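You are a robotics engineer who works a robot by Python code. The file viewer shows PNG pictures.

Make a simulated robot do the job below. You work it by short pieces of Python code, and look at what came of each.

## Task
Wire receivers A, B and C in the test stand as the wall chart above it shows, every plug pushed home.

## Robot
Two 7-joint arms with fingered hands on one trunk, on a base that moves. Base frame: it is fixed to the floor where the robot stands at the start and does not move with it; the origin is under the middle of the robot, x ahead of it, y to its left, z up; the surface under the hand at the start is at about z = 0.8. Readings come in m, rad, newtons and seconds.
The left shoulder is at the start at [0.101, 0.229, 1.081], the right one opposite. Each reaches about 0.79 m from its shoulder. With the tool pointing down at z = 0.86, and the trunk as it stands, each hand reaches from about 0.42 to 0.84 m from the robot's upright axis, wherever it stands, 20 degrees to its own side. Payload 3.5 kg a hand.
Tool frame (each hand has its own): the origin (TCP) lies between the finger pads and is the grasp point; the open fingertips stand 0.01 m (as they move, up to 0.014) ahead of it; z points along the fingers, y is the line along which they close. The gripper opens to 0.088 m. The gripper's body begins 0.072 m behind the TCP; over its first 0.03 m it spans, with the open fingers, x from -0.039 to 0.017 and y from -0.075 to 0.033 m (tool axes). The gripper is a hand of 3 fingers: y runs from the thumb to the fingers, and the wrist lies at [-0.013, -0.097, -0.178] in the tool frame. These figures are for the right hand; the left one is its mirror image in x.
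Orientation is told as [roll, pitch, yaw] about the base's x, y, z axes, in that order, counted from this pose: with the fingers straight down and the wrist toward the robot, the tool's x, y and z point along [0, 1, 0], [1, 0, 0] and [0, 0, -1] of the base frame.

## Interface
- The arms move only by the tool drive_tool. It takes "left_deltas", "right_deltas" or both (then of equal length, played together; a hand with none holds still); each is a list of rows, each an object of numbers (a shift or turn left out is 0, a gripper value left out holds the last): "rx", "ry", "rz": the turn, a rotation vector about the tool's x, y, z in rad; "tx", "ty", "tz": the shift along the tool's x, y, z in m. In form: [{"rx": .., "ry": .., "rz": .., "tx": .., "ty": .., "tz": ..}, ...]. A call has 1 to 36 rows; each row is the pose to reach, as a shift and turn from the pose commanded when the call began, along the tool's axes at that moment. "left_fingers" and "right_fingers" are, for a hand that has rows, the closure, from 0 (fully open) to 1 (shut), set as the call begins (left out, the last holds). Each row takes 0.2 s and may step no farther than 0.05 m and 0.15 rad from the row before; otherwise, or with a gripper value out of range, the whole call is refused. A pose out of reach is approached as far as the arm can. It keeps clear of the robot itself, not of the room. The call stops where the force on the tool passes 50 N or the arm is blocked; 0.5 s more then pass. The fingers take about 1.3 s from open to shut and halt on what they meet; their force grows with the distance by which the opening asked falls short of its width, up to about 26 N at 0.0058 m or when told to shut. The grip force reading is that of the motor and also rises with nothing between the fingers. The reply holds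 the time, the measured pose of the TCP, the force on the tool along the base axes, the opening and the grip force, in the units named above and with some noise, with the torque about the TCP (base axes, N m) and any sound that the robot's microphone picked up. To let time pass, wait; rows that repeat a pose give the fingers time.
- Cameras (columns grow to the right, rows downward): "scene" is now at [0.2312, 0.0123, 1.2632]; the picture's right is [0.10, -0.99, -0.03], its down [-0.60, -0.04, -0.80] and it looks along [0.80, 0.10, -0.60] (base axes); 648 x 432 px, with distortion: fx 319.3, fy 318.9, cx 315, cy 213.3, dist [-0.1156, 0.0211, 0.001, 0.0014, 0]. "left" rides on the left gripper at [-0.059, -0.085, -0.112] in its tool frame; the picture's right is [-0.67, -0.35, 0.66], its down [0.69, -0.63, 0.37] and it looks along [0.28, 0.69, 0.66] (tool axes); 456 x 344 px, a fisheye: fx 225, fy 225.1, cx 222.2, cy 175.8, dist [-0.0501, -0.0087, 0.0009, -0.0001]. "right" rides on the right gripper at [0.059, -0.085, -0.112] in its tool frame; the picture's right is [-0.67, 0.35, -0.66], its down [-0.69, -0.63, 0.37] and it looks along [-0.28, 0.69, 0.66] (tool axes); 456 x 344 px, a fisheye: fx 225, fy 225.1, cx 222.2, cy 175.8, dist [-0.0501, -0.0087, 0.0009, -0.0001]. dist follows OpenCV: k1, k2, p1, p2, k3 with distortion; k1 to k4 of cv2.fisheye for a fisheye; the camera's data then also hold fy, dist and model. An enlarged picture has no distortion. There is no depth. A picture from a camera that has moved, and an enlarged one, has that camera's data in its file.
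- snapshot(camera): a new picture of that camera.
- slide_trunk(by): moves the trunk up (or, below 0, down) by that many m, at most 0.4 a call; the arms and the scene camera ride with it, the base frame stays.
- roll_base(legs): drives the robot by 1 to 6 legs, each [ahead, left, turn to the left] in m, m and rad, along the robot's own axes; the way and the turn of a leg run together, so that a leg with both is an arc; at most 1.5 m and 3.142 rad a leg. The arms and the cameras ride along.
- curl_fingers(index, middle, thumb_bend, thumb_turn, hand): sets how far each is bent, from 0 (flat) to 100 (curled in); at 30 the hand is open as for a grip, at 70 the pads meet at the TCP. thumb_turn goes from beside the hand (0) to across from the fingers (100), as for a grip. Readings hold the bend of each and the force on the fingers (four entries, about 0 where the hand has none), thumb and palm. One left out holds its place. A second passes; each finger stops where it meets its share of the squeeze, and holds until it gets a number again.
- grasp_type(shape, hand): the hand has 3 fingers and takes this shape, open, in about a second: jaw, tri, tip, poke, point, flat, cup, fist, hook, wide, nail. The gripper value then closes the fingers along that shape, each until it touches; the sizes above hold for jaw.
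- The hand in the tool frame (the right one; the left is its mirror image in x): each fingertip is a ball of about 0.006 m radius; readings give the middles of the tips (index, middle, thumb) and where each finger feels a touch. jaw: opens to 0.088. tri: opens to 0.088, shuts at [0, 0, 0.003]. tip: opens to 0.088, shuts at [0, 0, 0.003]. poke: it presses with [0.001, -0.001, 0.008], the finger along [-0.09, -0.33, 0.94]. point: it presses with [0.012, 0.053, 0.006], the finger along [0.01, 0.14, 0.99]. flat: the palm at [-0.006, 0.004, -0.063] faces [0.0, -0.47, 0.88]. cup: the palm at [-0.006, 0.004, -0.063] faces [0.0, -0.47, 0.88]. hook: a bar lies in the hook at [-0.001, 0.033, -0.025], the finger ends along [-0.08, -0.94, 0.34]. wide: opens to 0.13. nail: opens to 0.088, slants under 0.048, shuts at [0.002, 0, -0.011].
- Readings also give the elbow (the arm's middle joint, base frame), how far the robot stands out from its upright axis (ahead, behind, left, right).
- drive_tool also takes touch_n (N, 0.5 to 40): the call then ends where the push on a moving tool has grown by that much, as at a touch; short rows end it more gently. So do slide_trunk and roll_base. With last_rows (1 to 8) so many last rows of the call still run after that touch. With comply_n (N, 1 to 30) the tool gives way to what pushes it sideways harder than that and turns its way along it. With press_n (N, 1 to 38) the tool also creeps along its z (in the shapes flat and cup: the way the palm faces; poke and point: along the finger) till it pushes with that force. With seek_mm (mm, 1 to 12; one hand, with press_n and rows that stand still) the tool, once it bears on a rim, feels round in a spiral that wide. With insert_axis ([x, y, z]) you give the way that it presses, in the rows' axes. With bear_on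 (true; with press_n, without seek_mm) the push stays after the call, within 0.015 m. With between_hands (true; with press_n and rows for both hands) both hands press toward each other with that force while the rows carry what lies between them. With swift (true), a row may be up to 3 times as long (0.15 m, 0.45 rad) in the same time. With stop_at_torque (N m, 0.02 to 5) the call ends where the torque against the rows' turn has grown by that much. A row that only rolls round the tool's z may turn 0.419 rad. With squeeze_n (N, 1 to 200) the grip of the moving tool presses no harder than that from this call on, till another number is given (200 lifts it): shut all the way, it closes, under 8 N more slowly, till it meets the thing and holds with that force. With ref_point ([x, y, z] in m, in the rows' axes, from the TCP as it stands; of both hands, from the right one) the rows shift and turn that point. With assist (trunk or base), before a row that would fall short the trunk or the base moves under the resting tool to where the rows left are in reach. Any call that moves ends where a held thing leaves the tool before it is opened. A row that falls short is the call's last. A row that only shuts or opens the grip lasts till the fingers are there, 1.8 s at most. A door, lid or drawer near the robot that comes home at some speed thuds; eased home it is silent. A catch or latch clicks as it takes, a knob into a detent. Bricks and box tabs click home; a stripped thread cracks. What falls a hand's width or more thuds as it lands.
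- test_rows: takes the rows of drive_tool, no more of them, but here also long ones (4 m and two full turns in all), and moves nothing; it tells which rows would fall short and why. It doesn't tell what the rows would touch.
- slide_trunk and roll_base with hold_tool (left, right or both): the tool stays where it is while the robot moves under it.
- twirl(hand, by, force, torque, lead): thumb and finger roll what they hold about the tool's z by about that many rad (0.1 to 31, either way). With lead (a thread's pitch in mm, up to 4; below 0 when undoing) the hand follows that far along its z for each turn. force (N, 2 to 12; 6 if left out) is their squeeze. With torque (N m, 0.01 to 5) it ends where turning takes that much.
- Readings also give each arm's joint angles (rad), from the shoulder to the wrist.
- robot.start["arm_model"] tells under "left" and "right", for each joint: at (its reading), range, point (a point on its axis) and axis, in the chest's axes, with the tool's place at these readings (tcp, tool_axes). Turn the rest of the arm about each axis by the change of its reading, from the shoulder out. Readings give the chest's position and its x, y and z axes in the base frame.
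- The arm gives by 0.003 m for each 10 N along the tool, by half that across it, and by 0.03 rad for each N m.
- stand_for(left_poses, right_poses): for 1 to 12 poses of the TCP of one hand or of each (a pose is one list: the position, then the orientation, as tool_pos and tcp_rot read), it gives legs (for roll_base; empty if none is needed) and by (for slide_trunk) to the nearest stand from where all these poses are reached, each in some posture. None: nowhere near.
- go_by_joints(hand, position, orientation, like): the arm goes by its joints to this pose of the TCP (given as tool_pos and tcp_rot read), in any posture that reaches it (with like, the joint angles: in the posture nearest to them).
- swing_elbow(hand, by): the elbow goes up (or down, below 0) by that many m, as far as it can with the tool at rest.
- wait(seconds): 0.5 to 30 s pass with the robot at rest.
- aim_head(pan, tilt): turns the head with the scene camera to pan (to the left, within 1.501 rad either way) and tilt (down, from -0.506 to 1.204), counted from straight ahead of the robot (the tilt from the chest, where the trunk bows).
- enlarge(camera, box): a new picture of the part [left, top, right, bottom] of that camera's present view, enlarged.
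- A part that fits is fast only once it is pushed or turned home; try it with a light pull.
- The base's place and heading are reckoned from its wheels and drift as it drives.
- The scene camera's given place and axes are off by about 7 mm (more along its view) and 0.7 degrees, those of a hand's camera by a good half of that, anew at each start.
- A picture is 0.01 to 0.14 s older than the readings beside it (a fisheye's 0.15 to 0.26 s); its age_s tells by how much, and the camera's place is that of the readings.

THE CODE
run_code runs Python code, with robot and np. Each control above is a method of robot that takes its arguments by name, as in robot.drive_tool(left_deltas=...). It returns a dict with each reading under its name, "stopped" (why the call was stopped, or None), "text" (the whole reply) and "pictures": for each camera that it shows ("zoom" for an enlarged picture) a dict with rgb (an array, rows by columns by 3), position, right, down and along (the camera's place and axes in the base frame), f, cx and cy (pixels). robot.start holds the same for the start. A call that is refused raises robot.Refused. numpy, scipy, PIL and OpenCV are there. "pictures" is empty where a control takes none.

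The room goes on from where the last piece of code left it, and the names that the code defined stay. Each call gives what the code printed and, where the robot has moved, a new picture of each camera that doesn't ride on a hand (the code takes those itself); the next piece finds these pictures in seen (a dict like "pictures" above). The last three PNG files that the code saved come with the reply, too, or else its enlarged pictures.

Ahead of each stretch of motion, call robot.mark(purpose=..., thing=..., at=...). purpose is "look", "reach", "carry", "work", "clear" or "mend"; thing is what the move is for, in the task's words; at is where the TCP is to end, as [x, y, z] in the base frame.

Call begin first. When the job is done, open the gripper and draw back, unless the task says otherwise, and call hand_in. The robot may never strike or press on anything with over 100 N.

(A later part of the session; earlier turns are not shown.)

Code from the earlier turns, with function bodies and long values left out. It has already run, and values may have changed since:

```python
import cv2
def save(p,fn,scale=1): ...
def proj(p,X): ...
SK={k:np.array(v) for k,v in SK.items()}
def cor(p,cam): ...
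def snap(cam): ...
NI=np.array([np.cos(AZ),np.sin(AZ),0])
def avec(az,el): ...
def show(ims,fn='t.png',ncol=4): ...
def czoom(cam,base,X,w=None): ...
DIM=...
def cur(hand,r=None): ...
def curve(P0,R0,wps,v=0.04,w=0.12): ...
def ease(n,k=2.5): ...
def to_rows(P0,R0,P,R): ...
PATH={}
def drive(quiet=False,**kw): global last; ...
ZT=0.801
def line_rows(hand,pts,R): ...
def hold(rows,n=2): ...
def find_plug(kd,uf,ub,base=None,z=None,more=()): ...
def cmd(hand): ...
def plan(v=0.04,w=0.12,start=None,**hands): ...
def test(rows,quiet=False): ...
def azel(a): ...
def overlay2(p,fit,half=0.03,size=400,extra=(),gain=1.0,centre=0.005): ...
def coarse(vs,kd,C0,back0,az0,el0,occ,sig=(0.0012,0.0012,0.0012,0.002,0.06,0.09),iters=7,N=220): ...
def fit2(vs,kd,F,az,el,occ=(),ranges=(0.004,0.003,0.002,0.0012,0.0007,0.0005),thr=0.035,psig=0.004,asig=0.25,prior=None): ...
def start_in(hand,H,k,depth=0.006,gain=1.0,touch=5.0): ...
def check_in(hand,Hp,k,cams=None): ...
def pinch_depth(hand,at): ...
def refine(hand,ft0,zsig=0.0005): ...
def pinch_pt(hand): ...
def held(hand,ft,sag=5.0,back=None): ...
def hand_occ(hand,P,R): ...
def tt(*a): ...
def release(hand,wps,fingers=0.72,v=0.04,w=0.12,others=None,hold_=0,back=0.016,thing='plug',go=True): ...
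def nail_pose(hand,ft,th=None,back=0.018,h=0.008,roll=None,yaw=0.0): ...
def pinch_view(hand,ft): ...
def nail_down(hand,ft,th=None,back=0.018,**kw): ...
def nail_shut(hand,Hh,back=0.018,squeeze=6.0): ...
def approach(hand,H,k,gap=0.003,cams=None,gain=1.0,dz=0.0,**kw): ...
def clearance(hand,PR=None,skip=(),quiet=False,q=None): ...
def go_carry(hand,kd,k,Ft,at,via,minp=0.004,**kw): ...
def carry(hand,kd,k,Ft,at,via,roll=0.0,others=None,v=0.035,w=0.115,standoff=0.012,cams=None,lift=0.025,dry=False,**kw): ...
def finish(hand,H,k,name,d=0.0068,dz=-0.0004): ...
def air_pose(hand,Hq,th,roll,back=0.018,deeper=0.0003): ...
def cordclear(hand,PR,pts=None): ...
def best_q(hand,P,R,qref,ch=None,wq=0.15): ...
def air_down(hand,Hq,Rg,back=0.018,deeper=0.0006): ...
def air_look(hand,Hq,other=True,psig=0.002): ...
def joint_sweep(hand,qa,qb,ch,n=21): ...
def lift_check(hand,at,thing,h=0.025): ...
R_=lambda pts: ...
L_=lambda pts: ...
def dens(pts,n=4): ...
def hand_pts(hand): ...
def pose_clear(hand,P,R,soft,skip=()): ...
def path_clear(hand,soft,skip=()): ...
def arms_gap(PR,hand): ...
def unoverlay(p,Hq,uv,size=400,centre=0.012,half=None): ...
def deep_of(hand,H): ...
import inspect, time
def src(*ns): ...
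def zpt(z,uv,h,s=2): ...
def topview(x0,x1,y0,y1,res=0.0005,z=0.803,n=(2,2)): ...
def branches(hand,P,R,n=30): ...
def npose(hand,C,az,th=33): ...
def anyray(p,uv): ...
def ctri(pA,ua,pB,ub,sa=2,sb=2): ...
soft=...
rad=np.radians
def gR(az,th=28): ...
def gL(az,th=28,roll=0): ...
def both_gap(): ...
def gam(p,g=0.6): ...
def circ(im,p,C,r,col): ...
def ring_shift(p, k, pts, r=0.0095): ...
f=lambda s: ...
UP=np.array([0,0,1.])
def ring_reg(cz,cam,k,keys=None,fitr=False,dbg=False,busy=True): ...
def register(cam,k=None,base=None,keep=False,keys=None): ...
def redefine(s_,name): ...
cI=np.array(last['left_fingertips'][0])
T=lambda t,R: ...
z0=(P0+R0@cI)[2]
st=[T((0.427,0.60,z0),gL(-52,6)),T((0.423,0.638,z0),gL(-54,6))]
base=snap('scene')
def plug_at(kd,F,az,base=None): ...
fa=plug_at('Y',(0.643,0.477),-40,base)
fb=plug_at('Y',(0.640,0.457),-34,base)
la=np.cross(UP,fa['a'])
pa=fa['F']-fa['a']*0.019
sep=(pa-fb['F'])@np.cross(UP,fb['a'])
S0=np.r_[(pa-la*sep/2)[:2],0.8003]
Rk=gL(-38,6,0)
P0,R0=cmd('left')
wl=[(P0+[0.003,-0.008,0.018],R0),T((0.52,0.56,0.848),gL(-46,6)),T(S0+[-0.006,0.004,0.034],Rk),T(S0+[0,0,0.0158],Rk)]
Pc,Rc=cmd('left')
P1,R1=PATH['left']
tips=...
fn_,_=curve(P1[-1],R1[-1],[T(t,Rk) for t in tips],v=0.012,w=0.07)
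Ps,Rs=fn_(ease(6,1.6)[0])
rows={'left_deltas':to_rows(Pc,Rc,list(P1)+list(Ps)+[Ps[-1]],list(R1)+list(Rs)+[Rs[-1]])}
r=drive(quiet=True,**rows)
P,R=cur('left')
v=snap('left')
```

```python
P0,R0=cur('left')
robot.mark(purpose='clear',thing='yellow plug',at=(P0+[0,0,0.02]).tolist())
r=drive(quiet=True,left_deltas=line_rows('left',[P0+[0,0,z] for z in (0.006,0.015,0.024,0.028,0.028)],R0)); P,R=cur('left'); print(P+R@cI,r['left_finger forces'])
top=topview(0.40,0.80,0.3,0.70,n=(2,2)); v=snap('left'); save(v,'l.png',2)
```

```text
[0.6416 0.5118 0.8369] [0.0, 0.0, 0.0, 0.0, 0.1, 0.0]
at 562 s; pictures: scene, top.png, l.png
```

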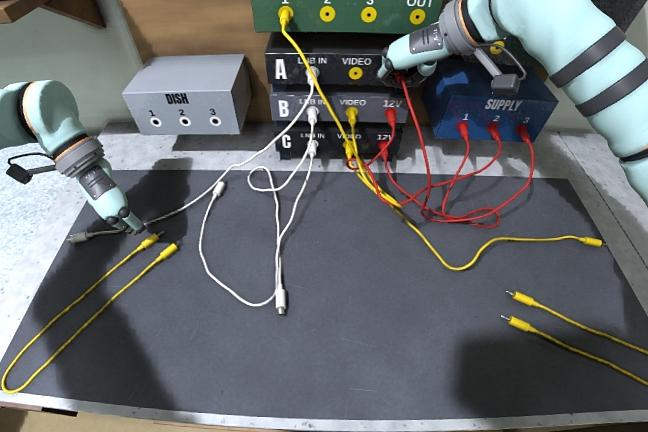

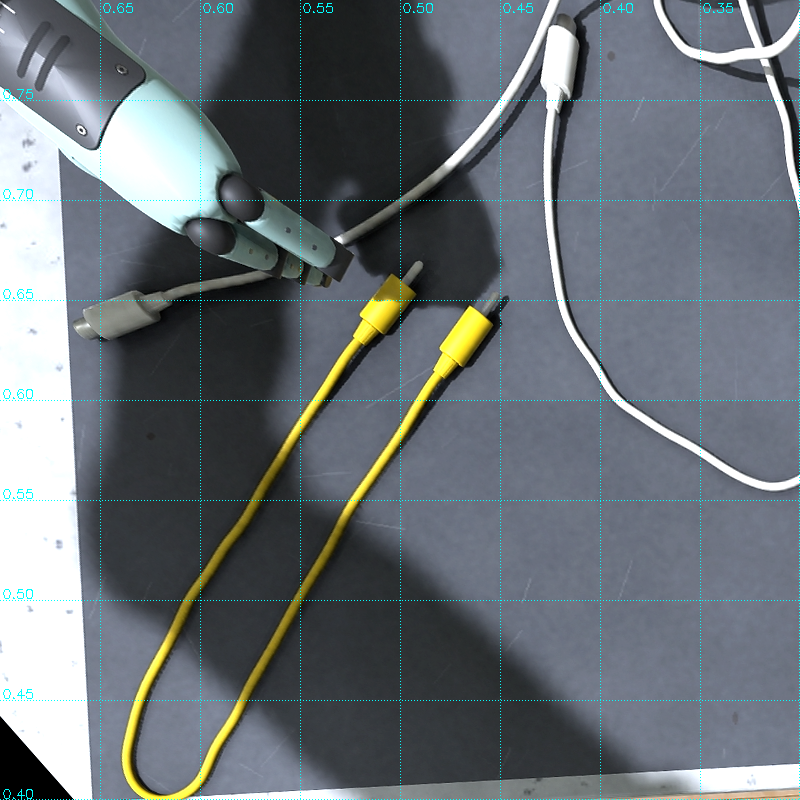

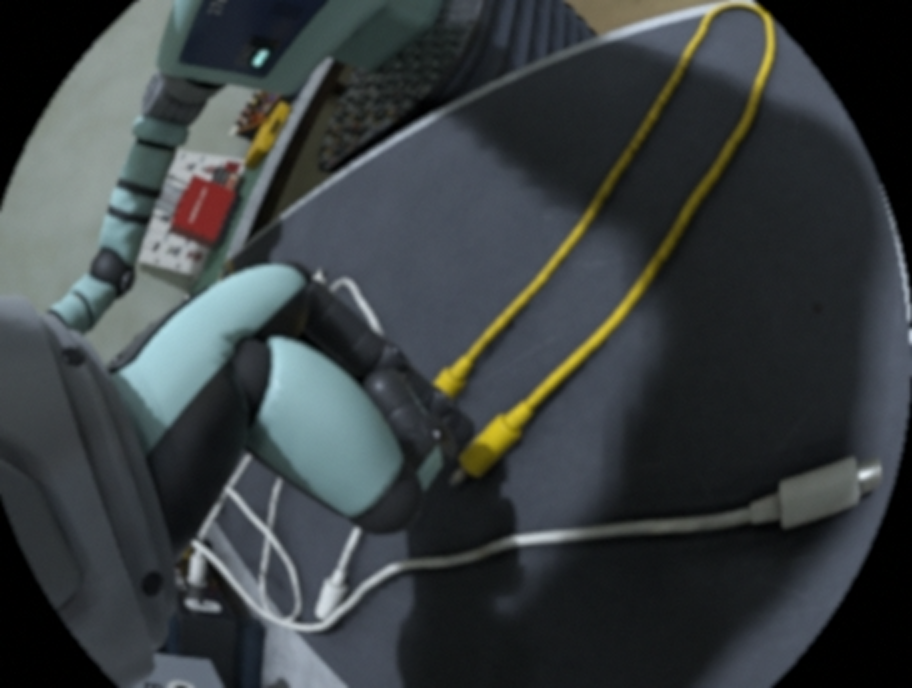

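```python
base=snap('scene'); fa=plug_at('Y',(0.654,0.496),-36,base); fb=plug_at('Y',(0.640,0.457),-32,base)
la=np.cross(UP,fa['a']); pa=fa['F']-fa['a']*0.016; S1=np.r_[(pa-la*0.0205)[:2],0.8003]; Rk=gL(-38,8,-8)
P0,R0=cur('left')
tips=[S1+la*0.002+[0,0,0.026],S1+[0,0,0.0105],S1+la*0.008+[0,0,0.009],S1+la*0.0205-fa['a']*0.002+[0,0,0.009]]
fn_,_=curve(P0,R0,[T(t,Rk) for t in tips],v=0.012,w=0.07); Ps,Rs=fn_(ease(10,1.8)[0])
tips2=[tips[-1]-la*0.004+[0,0,0.008],tips[-1]-la*0.002+[0,0,0.03],tips[-1]+la*0.02-fa['a']*0.01+[0,0,0.06]]
fn2,_=curve(Ps[-1],Rs[-1],[T(tips2[0],Rk),T(tips2[1],gL(-37,14,-4)),T(tips2[2],gL(-36,24,0))],v=0.02,w=0.1); P2,R2=fn2(ease(5,1.8)[0])
rows={'left_deltas':line_rows('left',list(Ps)+[Ps[-1]]+list(P2)+[P2[-1]],list(Rs)+[Rs[-1]]+list(R2)+[R2[-1]])}; test(rows)
robot.mark(purpose='work',thing='part the two yellow plugs',at=Ps[-1].tolist())
r=drive(quiet=True,**rows); print(r['stopped'],cur('left')[0])
top=topview(0.40,0.80,0.3,0.70,n=(2,2))
```

```text
Y F [0.6561 0.4954 0.8063] az -39.8 [56] 0.71
Y F [0.6408 0.4577 0.8063] az -34.2 [56] 0.64
{'left_deltas': 17} every row is in reach
None [0.648  0.5337 0.8733]
at 566 s; pictures: scene, top.png
```

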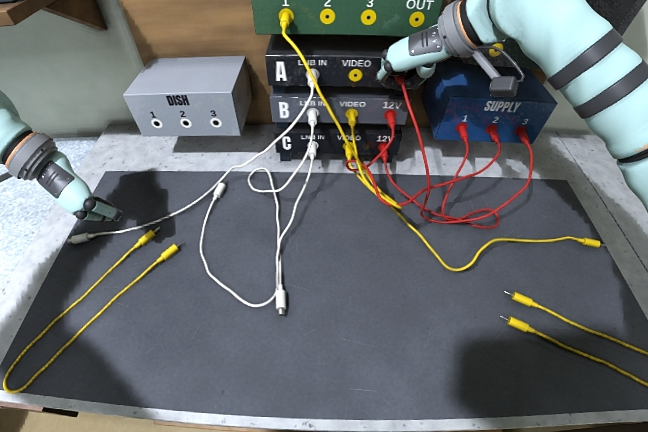

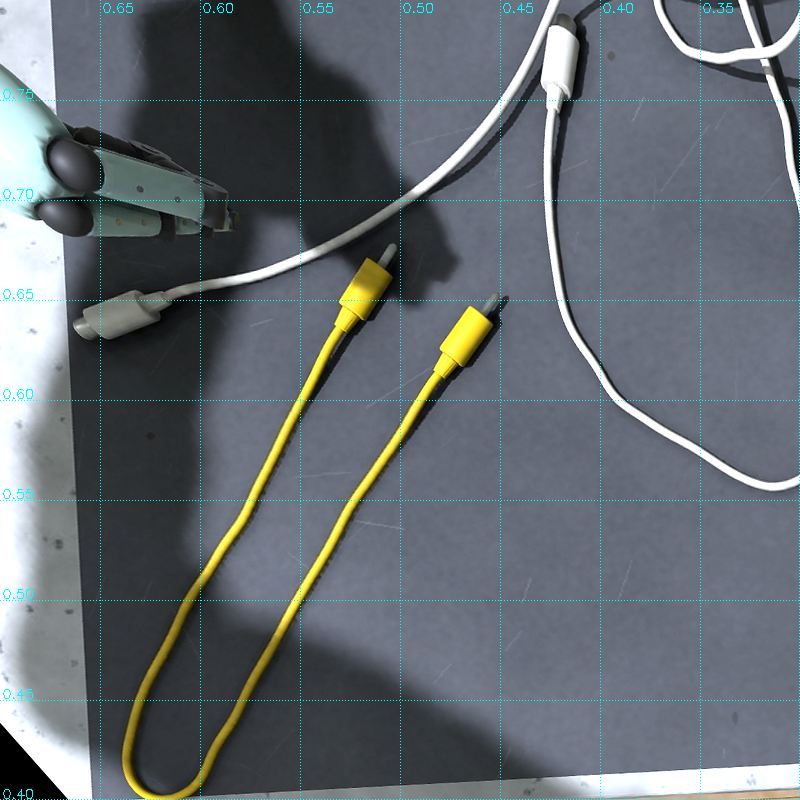

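```python
fa=plug_at('Y',(0.663,0.507),-36); Pg,Rg=nail_pose('left',fa,roll=rad(0))
robot.mark(purpose='reach',thing='yellow plug for SELECTOR 3',at=Pg.tolist())
last=robot.grasp_type(shape='nail',hand='left')
rows=hold(plan(v=0.014,w=0.06,left=[(Pg+[0,0,0.022],Rg)]),2); test(rows)
r=drive(quiet=True,**rows,left_fingers=0.75); print(r['left_fingertips'])
fa2,ims=refine('left',fa,0.0004); show(ims); v=snap('left'); save(v,'l.png',2)
```

```text
Y F [0.664  0.5073 0.8063] az -34.7 [56] 0.7
{'left_deltas': 8} every row is in reach
[[-0.0024, 0.016, -0.0113], [0.0064, -0.0031, -0.04], [-0.0022, -0.0184, -0.0117]]
hand cam: dF [0.3 4.6 2. ] daz 1.8 [57] 0.93
at 569 s; pictures: scene, t.png, l.png
```

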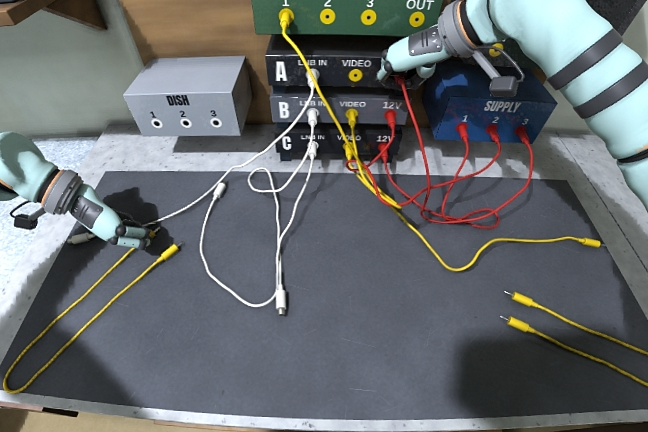

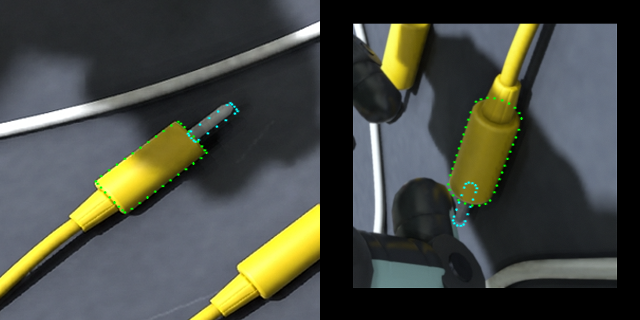

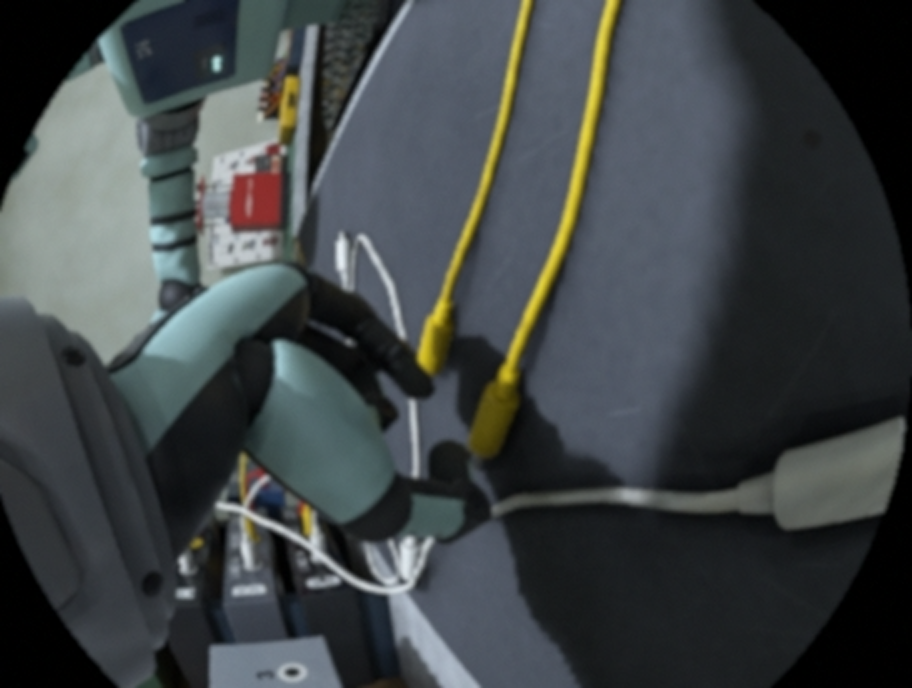

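```python
def do_pick(hand,ft2,th=None,back=0.018,side=0.0,squeeze=7,sag=4,**kw):
    l_=np.cross([0,0,1.],ft2['a']); Hh=nail_down(hand,dict(ft2,F=ft2['F']+l_*side),th=th,back=back,**kw)
    if Hh is None: return None,None,[]
    ims=[Hh['im']]; LASTH[hand]=Hh
    if Hh['ez']<0.0025 and abs(Hh['back']-back)<0.005 and abs(Hh['lat'])<0.0055 and sum(Hh['n'])>25:
        r=nail_shut(hand,Hh,back=back,squeeze=squeeze); Ft,at=held(hand,Hh,sag=sag); ims.append(pinch_view(hand,Hh)); return Ft,at,ims
    return None,None,ims
LASTH={}
FtL,atL,ims=do_pick('left',fa2,back=0.0168,side=-0.002,squeeze=8,sag=8,roll=rad(-1)); show(ims)
```

```text
down touch z err -2.2 [1.0, 0.0, 0.0, 0.0, 0.0, 0.0] [[-0.0052, 0.0142, -0.0043], None, None]
plug: back 14.9 left 2.2 daz 1.2 [50] 0.98 ez -2.2
shut None [ 0.4  4.3 -0.5] [[-0.0021, 0.0081, -0.0113], [0.0081, -0.0038, -0.0431], [-0.0016, -0.0127, -0.0117]] [3.7, 0.0, 0.0, 0.1, 3.7, 0.0] [[-0.0014, 0.004, -0.0095], None, [-0.0019, -0.0079, -0.0102]] centre z 0.8075
pinch 17.3 mm behind the shoulder, tilt 24
at 573 s; pictures: scene, t.png
```

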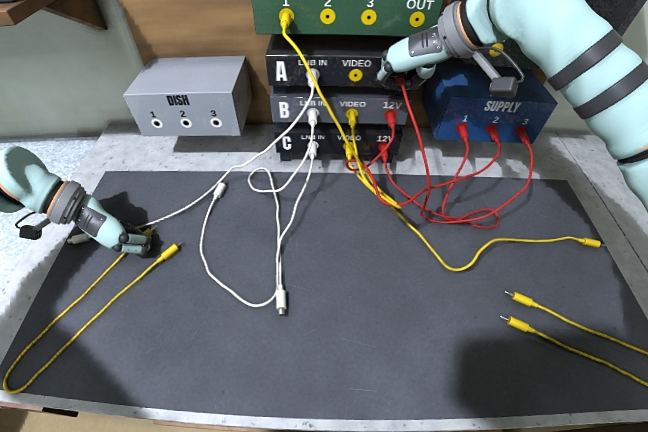

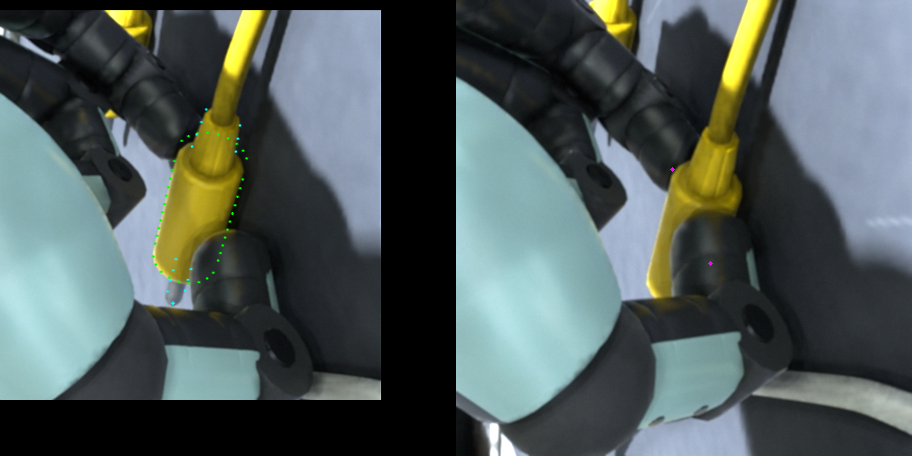

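```python
Hl=air_look('left',LASTH['left'],other=False,psig=0.003); show(Hl['ims']); print(pinch_depth('left',atL))
base=snap('scene'); fb=plug_at('Y',(0.6408,0.4577),-34,base); PgR,RgR=nail_pose('right',fb)
P0,R0=cmd('left')
wL=[(P0+[0.001,0.002,0.022],R0),((0.645,0.575,0.885),gL(-25,31)),((0.645,0.61,0.93),gL(-18,30))]
wR=[((0.765,0.115,1.015),gR(2,26)),((0.665,0.17,1.00),gR(-5,26)),((0.615,0.32,0.93),gR(-22,30)),(PgR+[-0.006,-0.012,0.05],RgR),(PgR+[0,0,0.022],RgR)]
rows=release('right',wR,v=0.042,w=0.125,others={'left':wL},hold_=2)
test(rows); clearance('right',skip=('AR',)); clearance('left'); print(path_clear('right',soft,skip=('AR',)),path_clear('left',soft),both_gap())
```

```text
plug moved [-0.6 -1.   1.9] back 17.4 deep 2.1 lat -5.2 [-31.7   0.2] [2] 1.0
[18.0, 17.0]
Y F [0.6407 0.4576 0.8063] az -34.3 [57] 0.63
{'right_deltas': 20, 'left_deltas': 20} every row is in reach
right clear {'table': (0.026, 15, 8), 'panel': (0.019, 0, 7), 'plug': (0.073, 0, (8, 'BR'))} ik err 0.0 q end [ 1.84 -0.11 -1.42  1.24  1.09 -1.62  1.27]
left clear {'table': (0.009, 0, 8), 'panel': (0.139, 1, 5), 'plug': (0.292, 1, (7, 'CL'))} ik err 0.0 q end [ 1.67  1.83 -1.55  1.64 -0.87  1.39  0.53]
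{'panel': 18, 'mat': 22, 'plug': 66, 'S1': 65, 'R2': 100, 'W1': 81, 'R1': 173} {'panel': 139, 'mat': 5, 'plug': 289, 'S1': 317, 'R2': 361, 'W1': 163, 'R1': 444} 0.06684433319414743
at 573 s; pictures: scene, t.png
```

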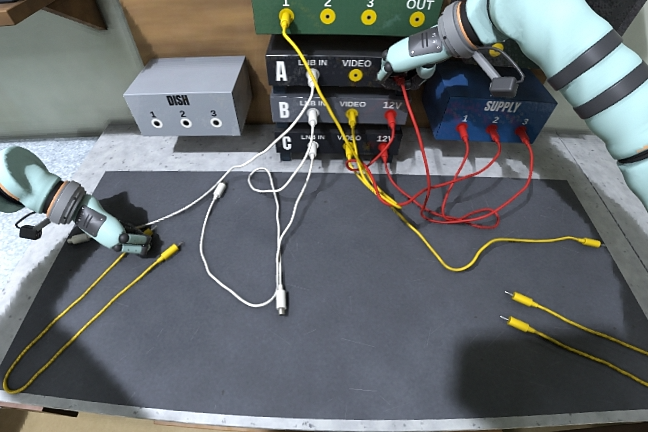

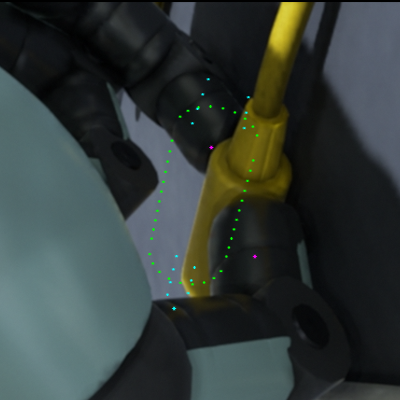

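```python
def in_hand(hand,kd,at,back=0.018,els=(0,),more=()):
    P,R=cur(hand); C=pinch_pt(hand); a0=R@at; az0,el0=azel(a0); occ=hand_occ(hand,P,R)
    vs=[czoom(hand,snap(hand),C+a0*0.006,45)]+[czoom(c,snap(c),C+a0*0.006) for c in more]; best=None
    for e in els:
        F,a=coarse(vs,kd,C,back,az0,el0+rad(e),occ,sig=(0.001,0.001,0.001,0.0025,0.06,0.08),iters=7,N=200)
        def prior(x):
            a=avec(x[3],x[4]); d=R.T@(C-x[:3]-a*((C-x[:3])@a)); return np.array([d[1]/0.0004])
        H=fit2(vs,kd,F,*azel(a),occ=occ,ranges=(0.0015,0.001,0.0006),psig=0.002,asig=0.08,prior=prior); sc=sum(H['n'])*H['inl']**2
        if best is None or sc>best[0]: best=(sc,H)
    H=best[1]; H['back']=(H['F']-C)@H['a']; H['at']=R.T@H['a']; H['Ft']=R.T@(H['F']-P)
    print('in hand: back %.1f deep %.1f'%(H['back']*1e3,deep_of(hand,H)),'az,el',np.round(np.degrees([H['az'],H['el']]),1),'tilt %.0f'%np.degrees(np.arcsin(H['at'][2])),H['n'],round(H['inl'],2),pinch_depth(hand,H['at']),last[hand+'_finger forces'])
    H['ims']=[overlay2(p,H,size=400,centre=0.012,gain=1.0 if kd=='W' else 1.4,extra=[C]) for p in vs]; return H
Hl=in_hand('left','Y',atL,0.019,els=(-8,)); show(Hl['ims'])
```

```text
in hand: back 18.8 deep -1.6 az,el [-33.5  -0.6] tilt 33 [35] 0.89 [15.0, 16.0] [3.7, 0.0, 0.0, 0.1, 3.7, 0.0]
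at 573 s; pictures: t.png
```

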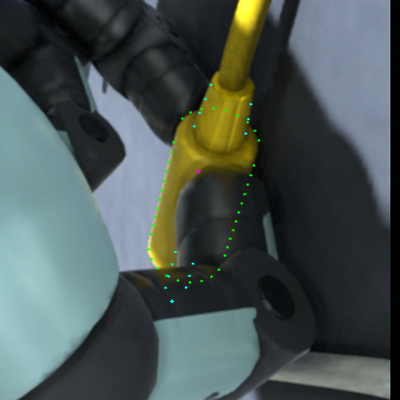

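```python
P0,R0=cur('left'); l_=np.cross(UP,Hl['a']); l_/=np.linalg.norm(l_)
robot.mark(purpose='reach',thing='yellow plug for SELECTOR 3',at=(P0-l_*0.005).tolist())
r=drive(quiet=True,left_deltas=line_rows('left',[P0-l_*0.003,P0-l_*0.0055]+[P0-l_*0.0055]*3,R0),press_n=8,insert_axis=(R0.T@np.array([0,0,-1.])).tolist())
print(np.round((cur('left')[0]-P0)*1e3,1),r['left_contact_force'],r['left_fingertips'],r.get('left_touch'))
Hl=in_hand('left','Y',Hl['at'],0.019); show(Hl['ims'])
```

```text
[-3.1 -6.1  1. ] [4.1, 1.7, 10.7] [[-0.0022, 0.0067, -0.0109], [0.007, -0.0013, -0.0492], [-0.0016, -0.0127, -0.0117]] [[-0.0034, 0.0026, -0.0069], None, [-0.0029, -0.0088, -0.0092]]
in hand: back 19.6 deep -2.2 az,el [-34.8   0.4] tilt 33 [32] 0.94 [44.0, 36.0] [14.2, 0.1, 0.0, 0.0, 11.0, 0.0]
at 574 s; pictures: scene, t.png
```

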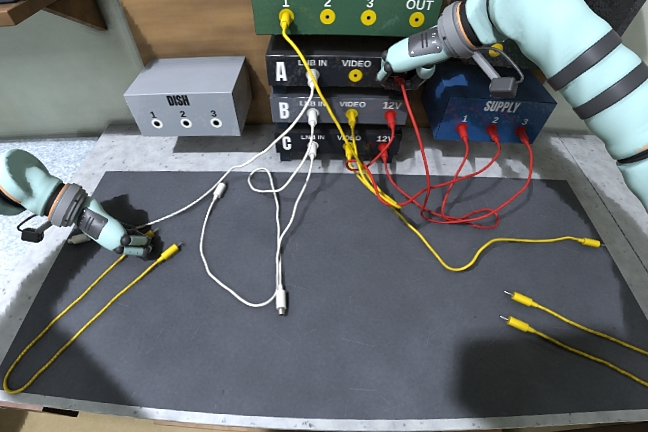

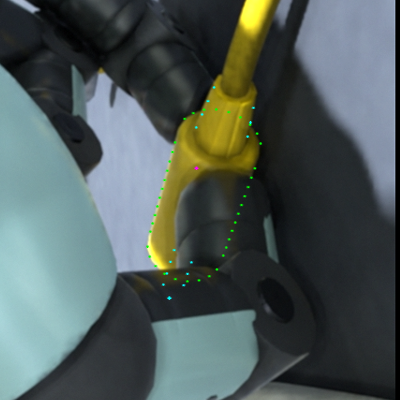

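```python
lift_check('left',Hl['at'],'yellow plug for SELECTOR 3',h=0.02)
Hl=in_hand('left','Y',Hl['at'],0.019,els=(0,6)); show(Hl['ims'])
```

```text
None [[-0.0025, 0.0081, -0.0103], [0.007, -0.0024, -0.0473], [-0.0021, -0.0119, -0.0119]] [3.1, 0.0, 0.1, 0.1, 3.0, 0.0] [[-0.0029, 0.0044, -0.0095], None, [-0.0019, -0.0068, -0.0096]] [14.0, 20.0]
in hand: back 19.3 deep -0.8 az,el [-36.5  -1.4] tilt 34 [31] 0.94 [13.0, 19.0] [3.1, 0.0, 0.1, 0.1, 3.0, 0.0]
at 575 s; pictures: scene, t.png
```

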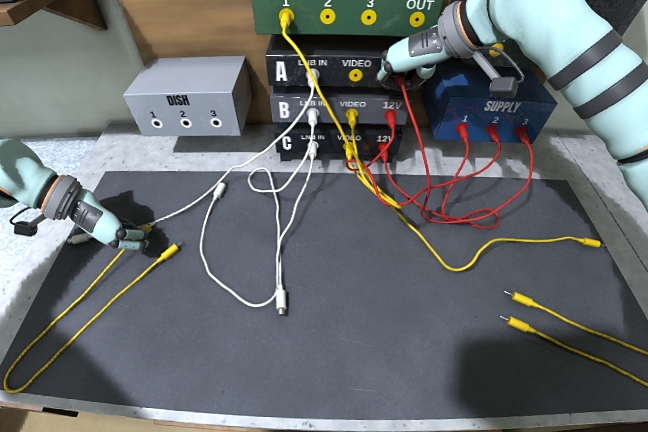

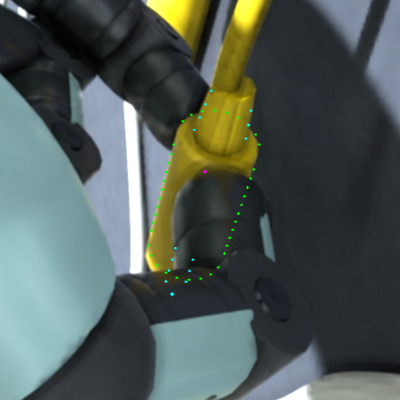

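```python
P0,R0=cmd('left')
wL=[((0.645,0.555,0.86),gL(-27,32,-1)),((0.645,0.605,0.905),gL(-16,30,-1))]
rows=release('right',wR,v=0.042,w=0.125,others={'left':wL},hold_=2)
test(rows); print(path_clear('right',soft,skip=('AR',)),path_clear('left',soft),both_gap())
robot.mark(purpose='reach',thing='yellow plug for receiver A VIDEO',at=PgR.tolist())
r=drive(**rows,right_fingers=0.75)
Hl=in_hand('left','Y',Hl['at'],0.019,els=(0,6))
fb2,ims=refine('right',fb,0.0004); show(ims+[cv2.resize(Hl['ims'][0],(320,320))])
```

```text
{'right_deltas': 20, 'left_deltas': 20} every row is in reach
{'panel': 18, 'mat': 22, 'plug': 66, 'S1': 65, 'R2': 100, 'W1': 81, 'R1': 173} {'panel': 144, 'mat': 19, 'plug': 289, 'S1': 317, 'R2': 358, 'W1': 166, 'R1': 442} 0.05535319091837689
t=579.9 stopped=None
 L P[0.6453, 0.6053, 0.9049] rot[0.527, -0.021, -1.853] F[-0.4, 0.1, -0.3] w=0.0064 g=3.2 q[1.67, 1.82, -1.63, 1.68, -0.8, 1.28, 0.54] el[0.31, 0.73, 1.14]
 R P[0.6323, 0.4615, 0.8233] rot[-0.576, -0.034, 0.971] F[0.0, -0.1, -0.1] w=0.0231 g=0.0 q[1.9, -0.09, -1.49, 1.27, 1.15, -1.58, 1.32] el[0.53, 0.15, 1.04]
 left_mean force: [0.1, -0.08, -0.25] | left_touch: [[-0.0029, 0.0043, -0.0105], -, [-0.0021, -0.0077, -0.0094]] | right_mean force: [0.09, 0.06, -0.26] | left joints allow a turn about the tool's z of: [3.316, -2.967] | right joints allow a turn about the tool's z of: [0.0, -0.873]
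in hand: back 21.6 deep -0.6 az,el [-16.2  -1.2] tilt 31 [25] 0.92 [1.0, 27.0] [3.0, 0.0, 0.1, 0.0, 2.9, 0.0]
hand cam: dF [-0.4  0.6  2.2] daz -1.3 [57] 0.91
at 580 s; pictures: scene, t.png
```

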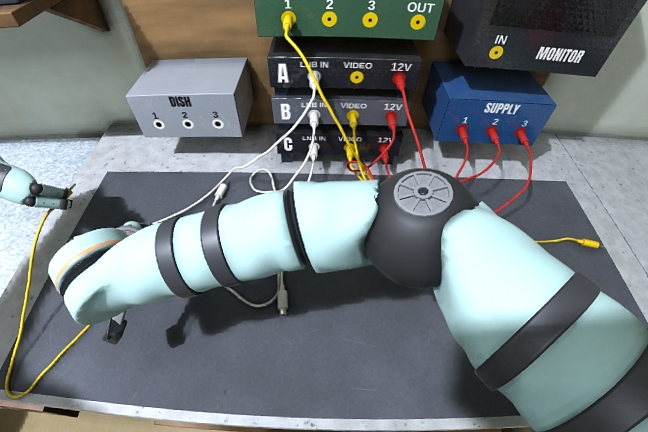

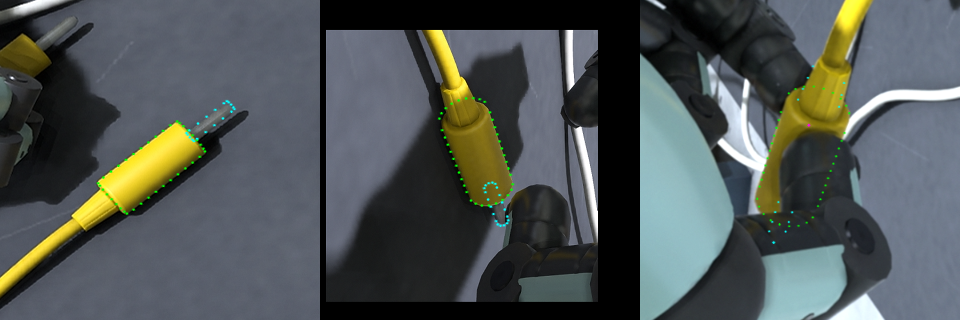

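```python
FtR,atR,ims=do_pick('right',fb2,back=0.0165,side=0.0,squeeze=8,sag=6); show(ims)
print(last['left_fingertips'],last['left_finger forces'],pinch_depth('left',Hl['at']))
```

```text
down touch z err -2.5 [0.0, 0.1, 0.0, 0.0, 0.4, 0.0] [None, None, [0.0061, -0.0142, -0.0052]]
plug: back 18.2 left -2.2 daz 0.7 [49] 0.92 ez -2.5
shut None [ 2.9 -3.4  0.9] [[0.0035, 0.0082, -0.0117], [-0.0066, -0.0028, -0.0443], [0.0021, -0.0133, -0.0123]] [7.3, 0.1, 0.0, 0.0, 6.8, 0.0] [[0.0008, 0.0044, -0.0074], None, [0.0018, -0.0088, -0.0095]] centre z 0.8086
pinch 15.3 mm behind the shoulder, tilt 27
[[-0.0021, 0.0085, -0.0109], [0.0075, -0.0036, -0.0457], [-0.0035, -0.0132, -0.0117]] [3.1, 0.1, 0.0, 0.0, 3.1, 0.1] [17.0, 1.0]
at 584 s; pictures: scene, t.png
```

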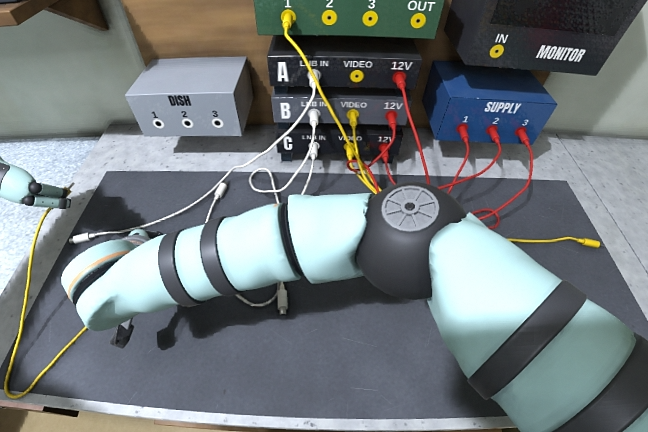

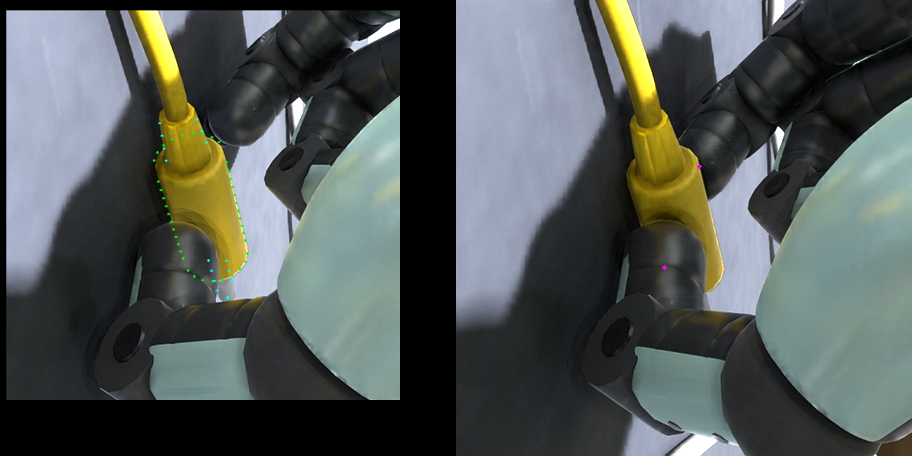

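```python
lift_check('right',atR,'yellow plug for receiver A VIDEO',h=0.025)
Hr=in_hand('right','Y',atR,0.017,els=(-5,)); Hl=in_hand('left','Y',Hl['at'],0.020); show(Hr['ims']+Hl['ims'])
```

```text
None [[0.0029, 0.0075, -0.0097], [-0.0073, -0.0016, -0.0463], [0.0021, -0.0133, -0.0123]] [3.3, 0.0, 0.1, 0.0, 3.2, 0.0] [[0.0026, 0.0047, -0.0089], None, [0.0028, -0.0079, -0.0102]] [12.0, 22.0]
in hand: back 15.8 deep -1.1 az,el [-35.7   0.3] tilt 33 [42] 1.0 [10.0, 22.0] [3.3, 0.0, 0.1, 0.0, 3.2, 0.0]
in hand: back 21.5 deep -0.1 az,el [-18.5  -1. ] tilt 31 [25] 0.88 [15.0, 5.0] [3.1, 0.0, 0.0, 0.1, 3.1, 0.1]
at 585 s; pictures: scene, t.png
```

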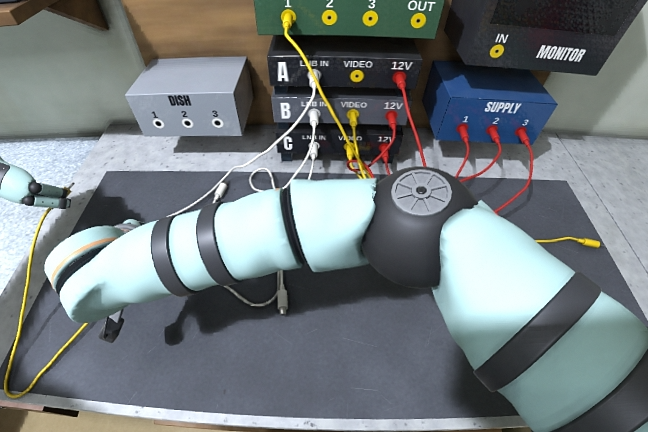

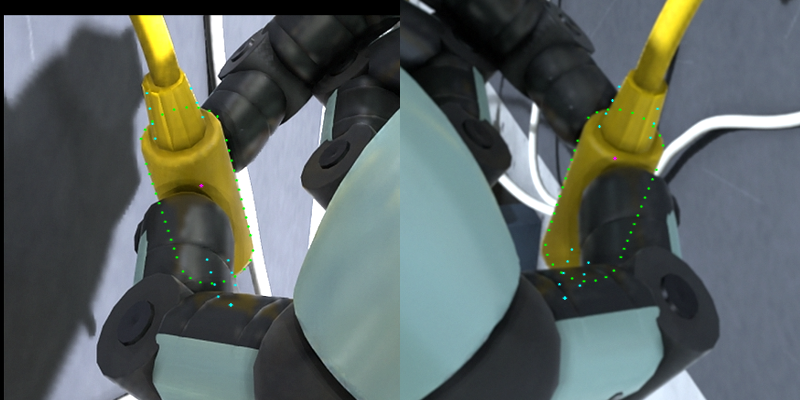

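```python
cAR=np.array([SK['AR']-NI*0.036,(0.785,0.115,0.985),(0.755,0.10,0.955),(0.735,0.085,0.91)]); soft['AR']=dens(cAR)
FtR,atR=held('right',Hr,sag=7)
via=[((0.642,0.425,0.90),gR(-24,30)),((0.655,0.33,0.995),gR(-10,28)),((0.69,0.20,1.035),gR(0,27)),((0.765,0.172,1.018),gR(3,26))]
oth={'left':[((0.65,0.585,0.975),gL(-12,30,-1)),((0.665,0.51,1.06),gL(-6,29,-1)),((0.70,0.40,1.085),gL(-2,28,-1))]}
carry('right','Y','AV',FtR,atR,via,dry=True,lift=0,v=0.034,w=0.1,others=oth); clearance('right'); clearance('left'); print(path_clear('right',soft),path_clear('left',soft),both_gap())
print({k:round(x*1e3) for k,x in pose_clear('right',PATH['right'][0][-1]+NI*0.026,PATH['right'][1][-1],soft).items()})
```

```text
pinch 15.8 mm behind the shoulder, tilt 26
{'right_deltas': 20, 'left_deltas': 20} every row is in reach
right clear {'table': (0.04, 0, 8), 'panel': (0.033, 17, 7), 'plug': (0.019, 17, (7, 'AL'))} ik err 0.0 q end [ 1.66  0.79 -0.9   1.36  1.96 -1.33 -0.45]
left clear {'table': (0.118, 0, 8), 'panel': (0.138, 17, 8), 'plug': (0.134, 17, (7, 'S1'))} ik err 0.0 q end [ 2.04  1.45 -1.31  1.78 -1.25  1.2   1.78]
{'panel': 31, 'mat': 36, 'plug': 16, 'S1': 4, 'R2': 135, 'W1': 20, 'R1': 197, 'AR': 20} {'panel': 139, 'mat': 114, 'plug': 134, 'S1': 125, 'R2': 300, 'W1': 183, 'R1': 407, 'AR': 283} 0.05898435993236505
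{'panel': 5, 'mat': 183, 'plug': 14, 'S1': 42, 'R2': 144, 'W1': 29, 'R1': 201, 'AR': 24}
at 585 s; pictures: scene
```

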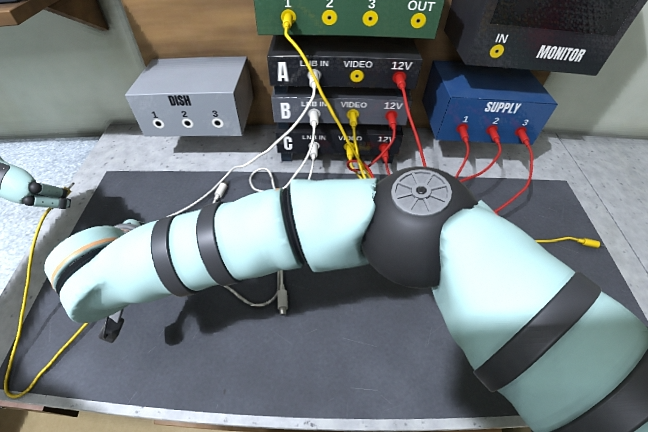

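```python
via=[((0.642,0.425,0.90),gR(-24,30)),((0.655,0.32,0.995),gR(-10,28)),((0.69,0.18,1.035),gR(0,27)),((0.765,0.16,1.02),gR(3,26))]
carry('right','Y','AV',FtR,atR,via,dry=True,lift=0,v=0.032,w=0.1,others=oth); pc=path_clear('right',soft); print(pc)
if pc['S1']>9 and pc['AR']>8:
    CAMSEL=['left','right','scene']
    H=go_carry('right','Y','AV',FtR,atR,via,lift=0,v=0.032,w=0.1,others=oth); print(deep_of('right',H))
    Hl=in_hand('left','Y',Hl['at'],0.020,els=(0,10)); show(H['ims']+Hl['ims'],ncol=2)
```

```text
{'right_deltas': 21, 'left_deltas': 21} every row is in reach
{'panel': 31, 'mat': 36, 'plug': 16, 'S1': 5, 'R2': 132, 'W1': 20, 'R1': 196, 'AR': 20}
at 585 s; pictures: scene
```

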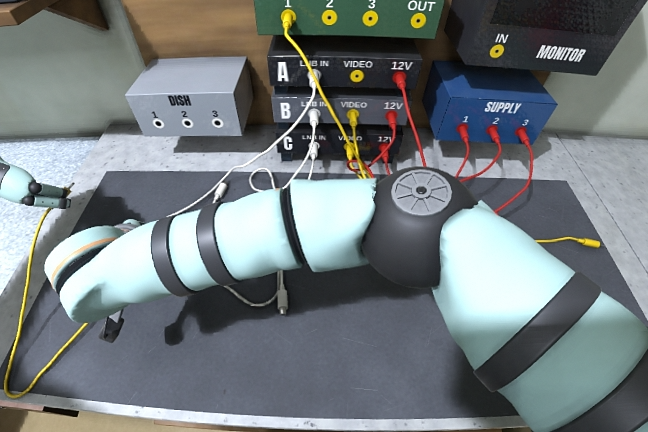

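```python
HP,rr_=hand_pts('right')
for i,(P,R) in enumerate(zip(*PATH['right'])):
    X=P+HP@R.T; D=np.linalg.norm(X[:,None]-soft['S1'][None],axis=2)-rr_[:,None]-0.002; a,b=np.unravel_index(D.argmin(),D.shape)
    if D.min()<0.04: print(i,np.round(P,3),round(D.min()*1e3),a//4,np.round(X[a],3),np.round(soft['S1'][b],3))
```

```text
14 [0.75  0.161 1.025] 36 1 [0.738 0.195 1.039] [0.751 0.231 1.014]
15 [0.776 0.166 1.01 ] 25 1 [0.759 0.202 1.031] [0.751 0.231 1.014]
16 [0.791 0.185 0.99 ] 5 2 [0.766 0.225 1.023] [0.754 0.236 1.022]
17 [0.809 0.191 0.982] 16 2 [0.779 0.226 1.024] [0.754 0.236 1.022]
18 [0.819 0.191 0.982] 23 2 [0.783 0.22  1.031] [0.757 0.241 1.03 ]
at 585 s; pictures: none, as the robot has not moved
```

```python
s_=inspect.getsource(carry).replace("dry=False,**kw)","dry=False,pre=None,**kw)").replace("(Pi-NI*0.018+[0,0,0.002],Ri)","(Pi+(-NI*0.018+[0,0,0.002] if pre is None else np.array(pre)),Ri)"); redefine(s_,'carry')
kw=dict(lift=0,v=0.032,w=0.1,others=oth,pre=(-0.016,-0.012,0.010))
carry('right','Y','AV',FtR,atR,via,dry=True,**kw); pc=path_clear('right',soft); print(pc)
if pc['S1']>9 and pc['AR']>8 and pc['plug']>5:
    CAMSEL=['left','right','scene']
    H=go_carry('right','Y','AV',FtR,atR,via,**kw); print(deep_of('right',H))
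    Hl=in_hand('left','Y',Hl['at'],0.020,els=(0,10)); show(H['ims']+Hl['ims'],ncol=2)
```

```text
{'right_deltas': 21, 'left_deltas': 21} every row is in reach
{'panel': 31, 'mat': 36, 'plug': 15, 'S1': 17, 'R2': 132, 'W1': 20, 'R1': 198, 'AR': 17}
{'right_deltas': 21, 'left_deltas': 21} every row is in reach
right clear {'table': (0.04, 0, 8), 'panel': (0.033, 18, 7), 'plug': (0.018, 17, (8, 'AR'))} ik err 0.0 q end [ 1.67  0.79 -0.9   1.36  1.97 -1.33 -0.45]
left clear {'table': (0.118, 0, 8), 'panel': (0.138, 18, 8), 'plug': (0.134, 18, (7, 'S1'))} ik err 0.0 q end [ 2.04  1.45 -1.3   1.78 -1.26  1.2   1.78]
t=589.4 stopped=None
 L P[0.7013, 0.3987, 1.0837] rot[0.491, -0.019, -1.608] F[-0.1, -0.3, 0.2] w=0.0063 g=3.4 q[2.09, 1.47, -1.38, 1.8, -1.21, 1.16, 1.77] el[0.41, 0.67, 1.18]
 R P[0.8189, 0.1899, 0.9822] rot[-0.451, 0.0, 1.623] F[-1.0, 0.1, 0.3] w=0.0056 g=8.4 q[1.7, 0.82, -0.97, 1.38, 1.99, -1.28, -0.46] el[0.57, -0.12, 1.07]
 left_mean force: [0.11, -0.19, -0.21] | left_touch: [[-0.0029, 0.0036, -0.0093], -, [-0.0034, -0.0078, -0.0103]] | right_mean force: [-0.37, -0.24, -0.28] | right_touch: [[0.003, 0.0035, -0.009], -, [0.001, -0.0078, -0.009]] | left joints allow a turn about the tool's z of: [5.411, -0.698] | right joints allow a turn about the tool's z of: [2.443, -1.222]
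[[0.0028, 0.0069, -0.0095], [-0.0072, -0.0022, -0.0487], [0.0025, -0.0125, -0.0108]] [6.3, 0.0, 0.0, 0.1, 6.3, 0.1]
shoulder [-25.06   0.05  -0.33] tip [-11.37   0.29   0.32] yaw,pitch [1.  2.7] [25, 39, 35] 0.9 sd [0.11 0.05 0.06] [0.1 0.2]
  back 16.1 depth angles [9.0, 13.0]
-0.9
in hand: back 19.6 deep 1.0 az,el [-4.  8.] tilt 20 [29] 0.9 [8.0, 13.0] [3.4, 0.0, 0.1, 0.1, 3.3, 0.0]
at 590 s; pictures: scene, t.png
```

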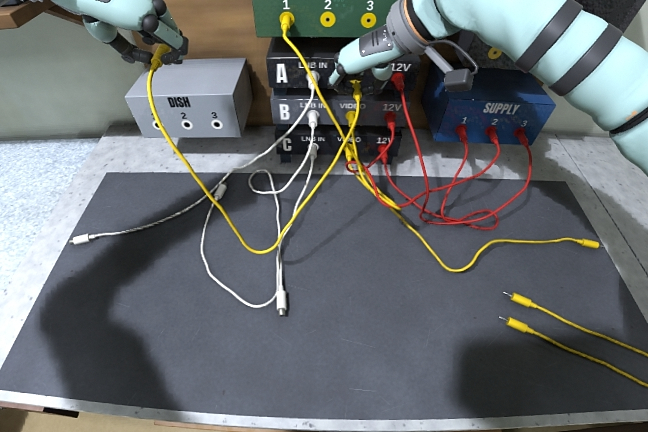

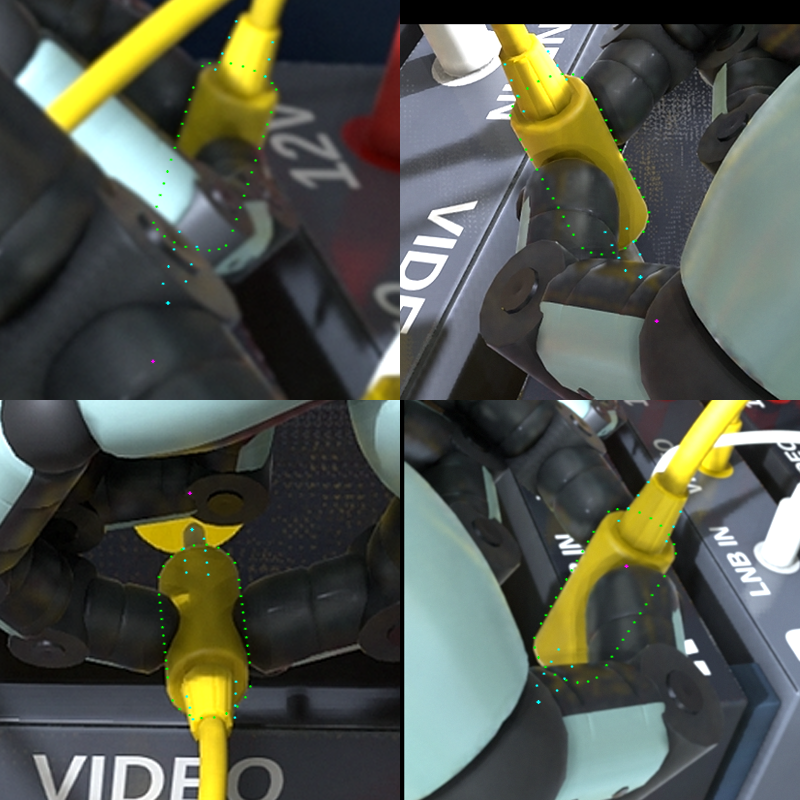

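```python
H=approach('right',H,'AV',gap=0.003,gain=0.7); show(H['ims']); print(deep_of('right',H))
```

```text
approach err [ 1.9  0.7 -0.1] None [ 1.72  0.79 -0.97  1.3   2.03 -1.31 -0.47] [6.2, 0.1, 0.1, 0.1, 6.3, 0.0]
shoulder [-16.81   0.06  -0.78] tip [-3.12  0.03 -0.51] yaw,pitch [-0.1  1.2] [33, 42, 27] 0.9 sd [0.1  0.09 0.07] [0.2 0.2]
  back 14.0 depth angles [9.0, 21.0]
-1.4
at 591 s; pictures: scene, t.png
```

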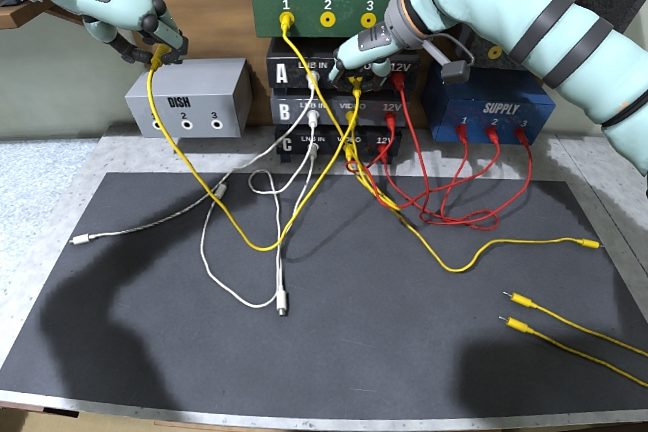

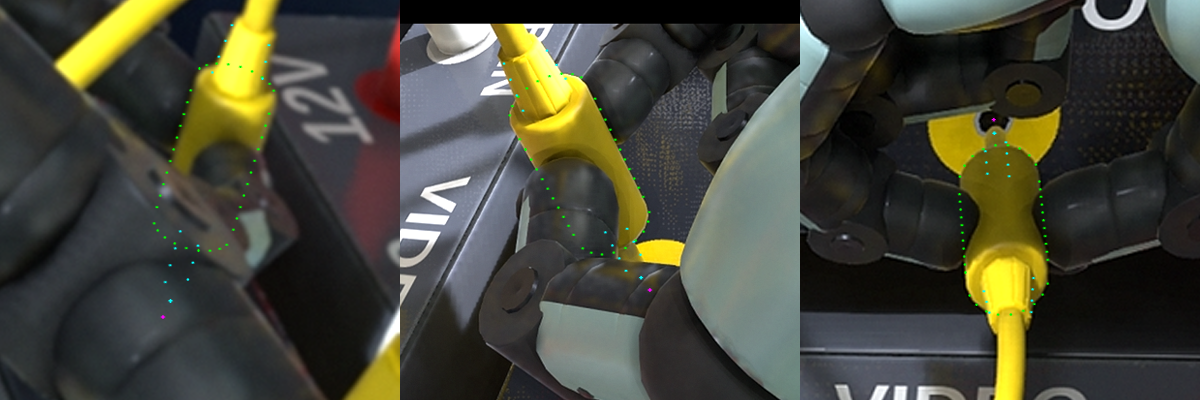

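```python
Hp=start_in('right',H,'AV',depth=0.007); H=check_in('right',Hp,'AV'); show(H['ims']); print(deep_of('right',H),(H['F']-pinch_pt('right'))@H['a'],pinch_depth('right',cur('right')[1].T@H['a']),pinch_depth('left',Hl['at']))
```

```text
start_in moved [ 6.7 -0.7  0.7] wanted [10.1 -0.1  1.1] None F [-4.9  1.  -0.1] [7.1, 0.1, 0.1, 0.1, 6.9, 0.1] None
shoulder [-9.28  0.53 -0.67] tip [ 4.41  0.85 -0.54] yaw,pitch [1.3 0.5] [23, 40, 26] 0.87 sd [0.13 0.07 0.06] [0.2 0.2]
-2.2 0.01551658208968732 [5.0, 26.0] [4.0, 15.0]
at 594 s; pictures: scene, t.png
```

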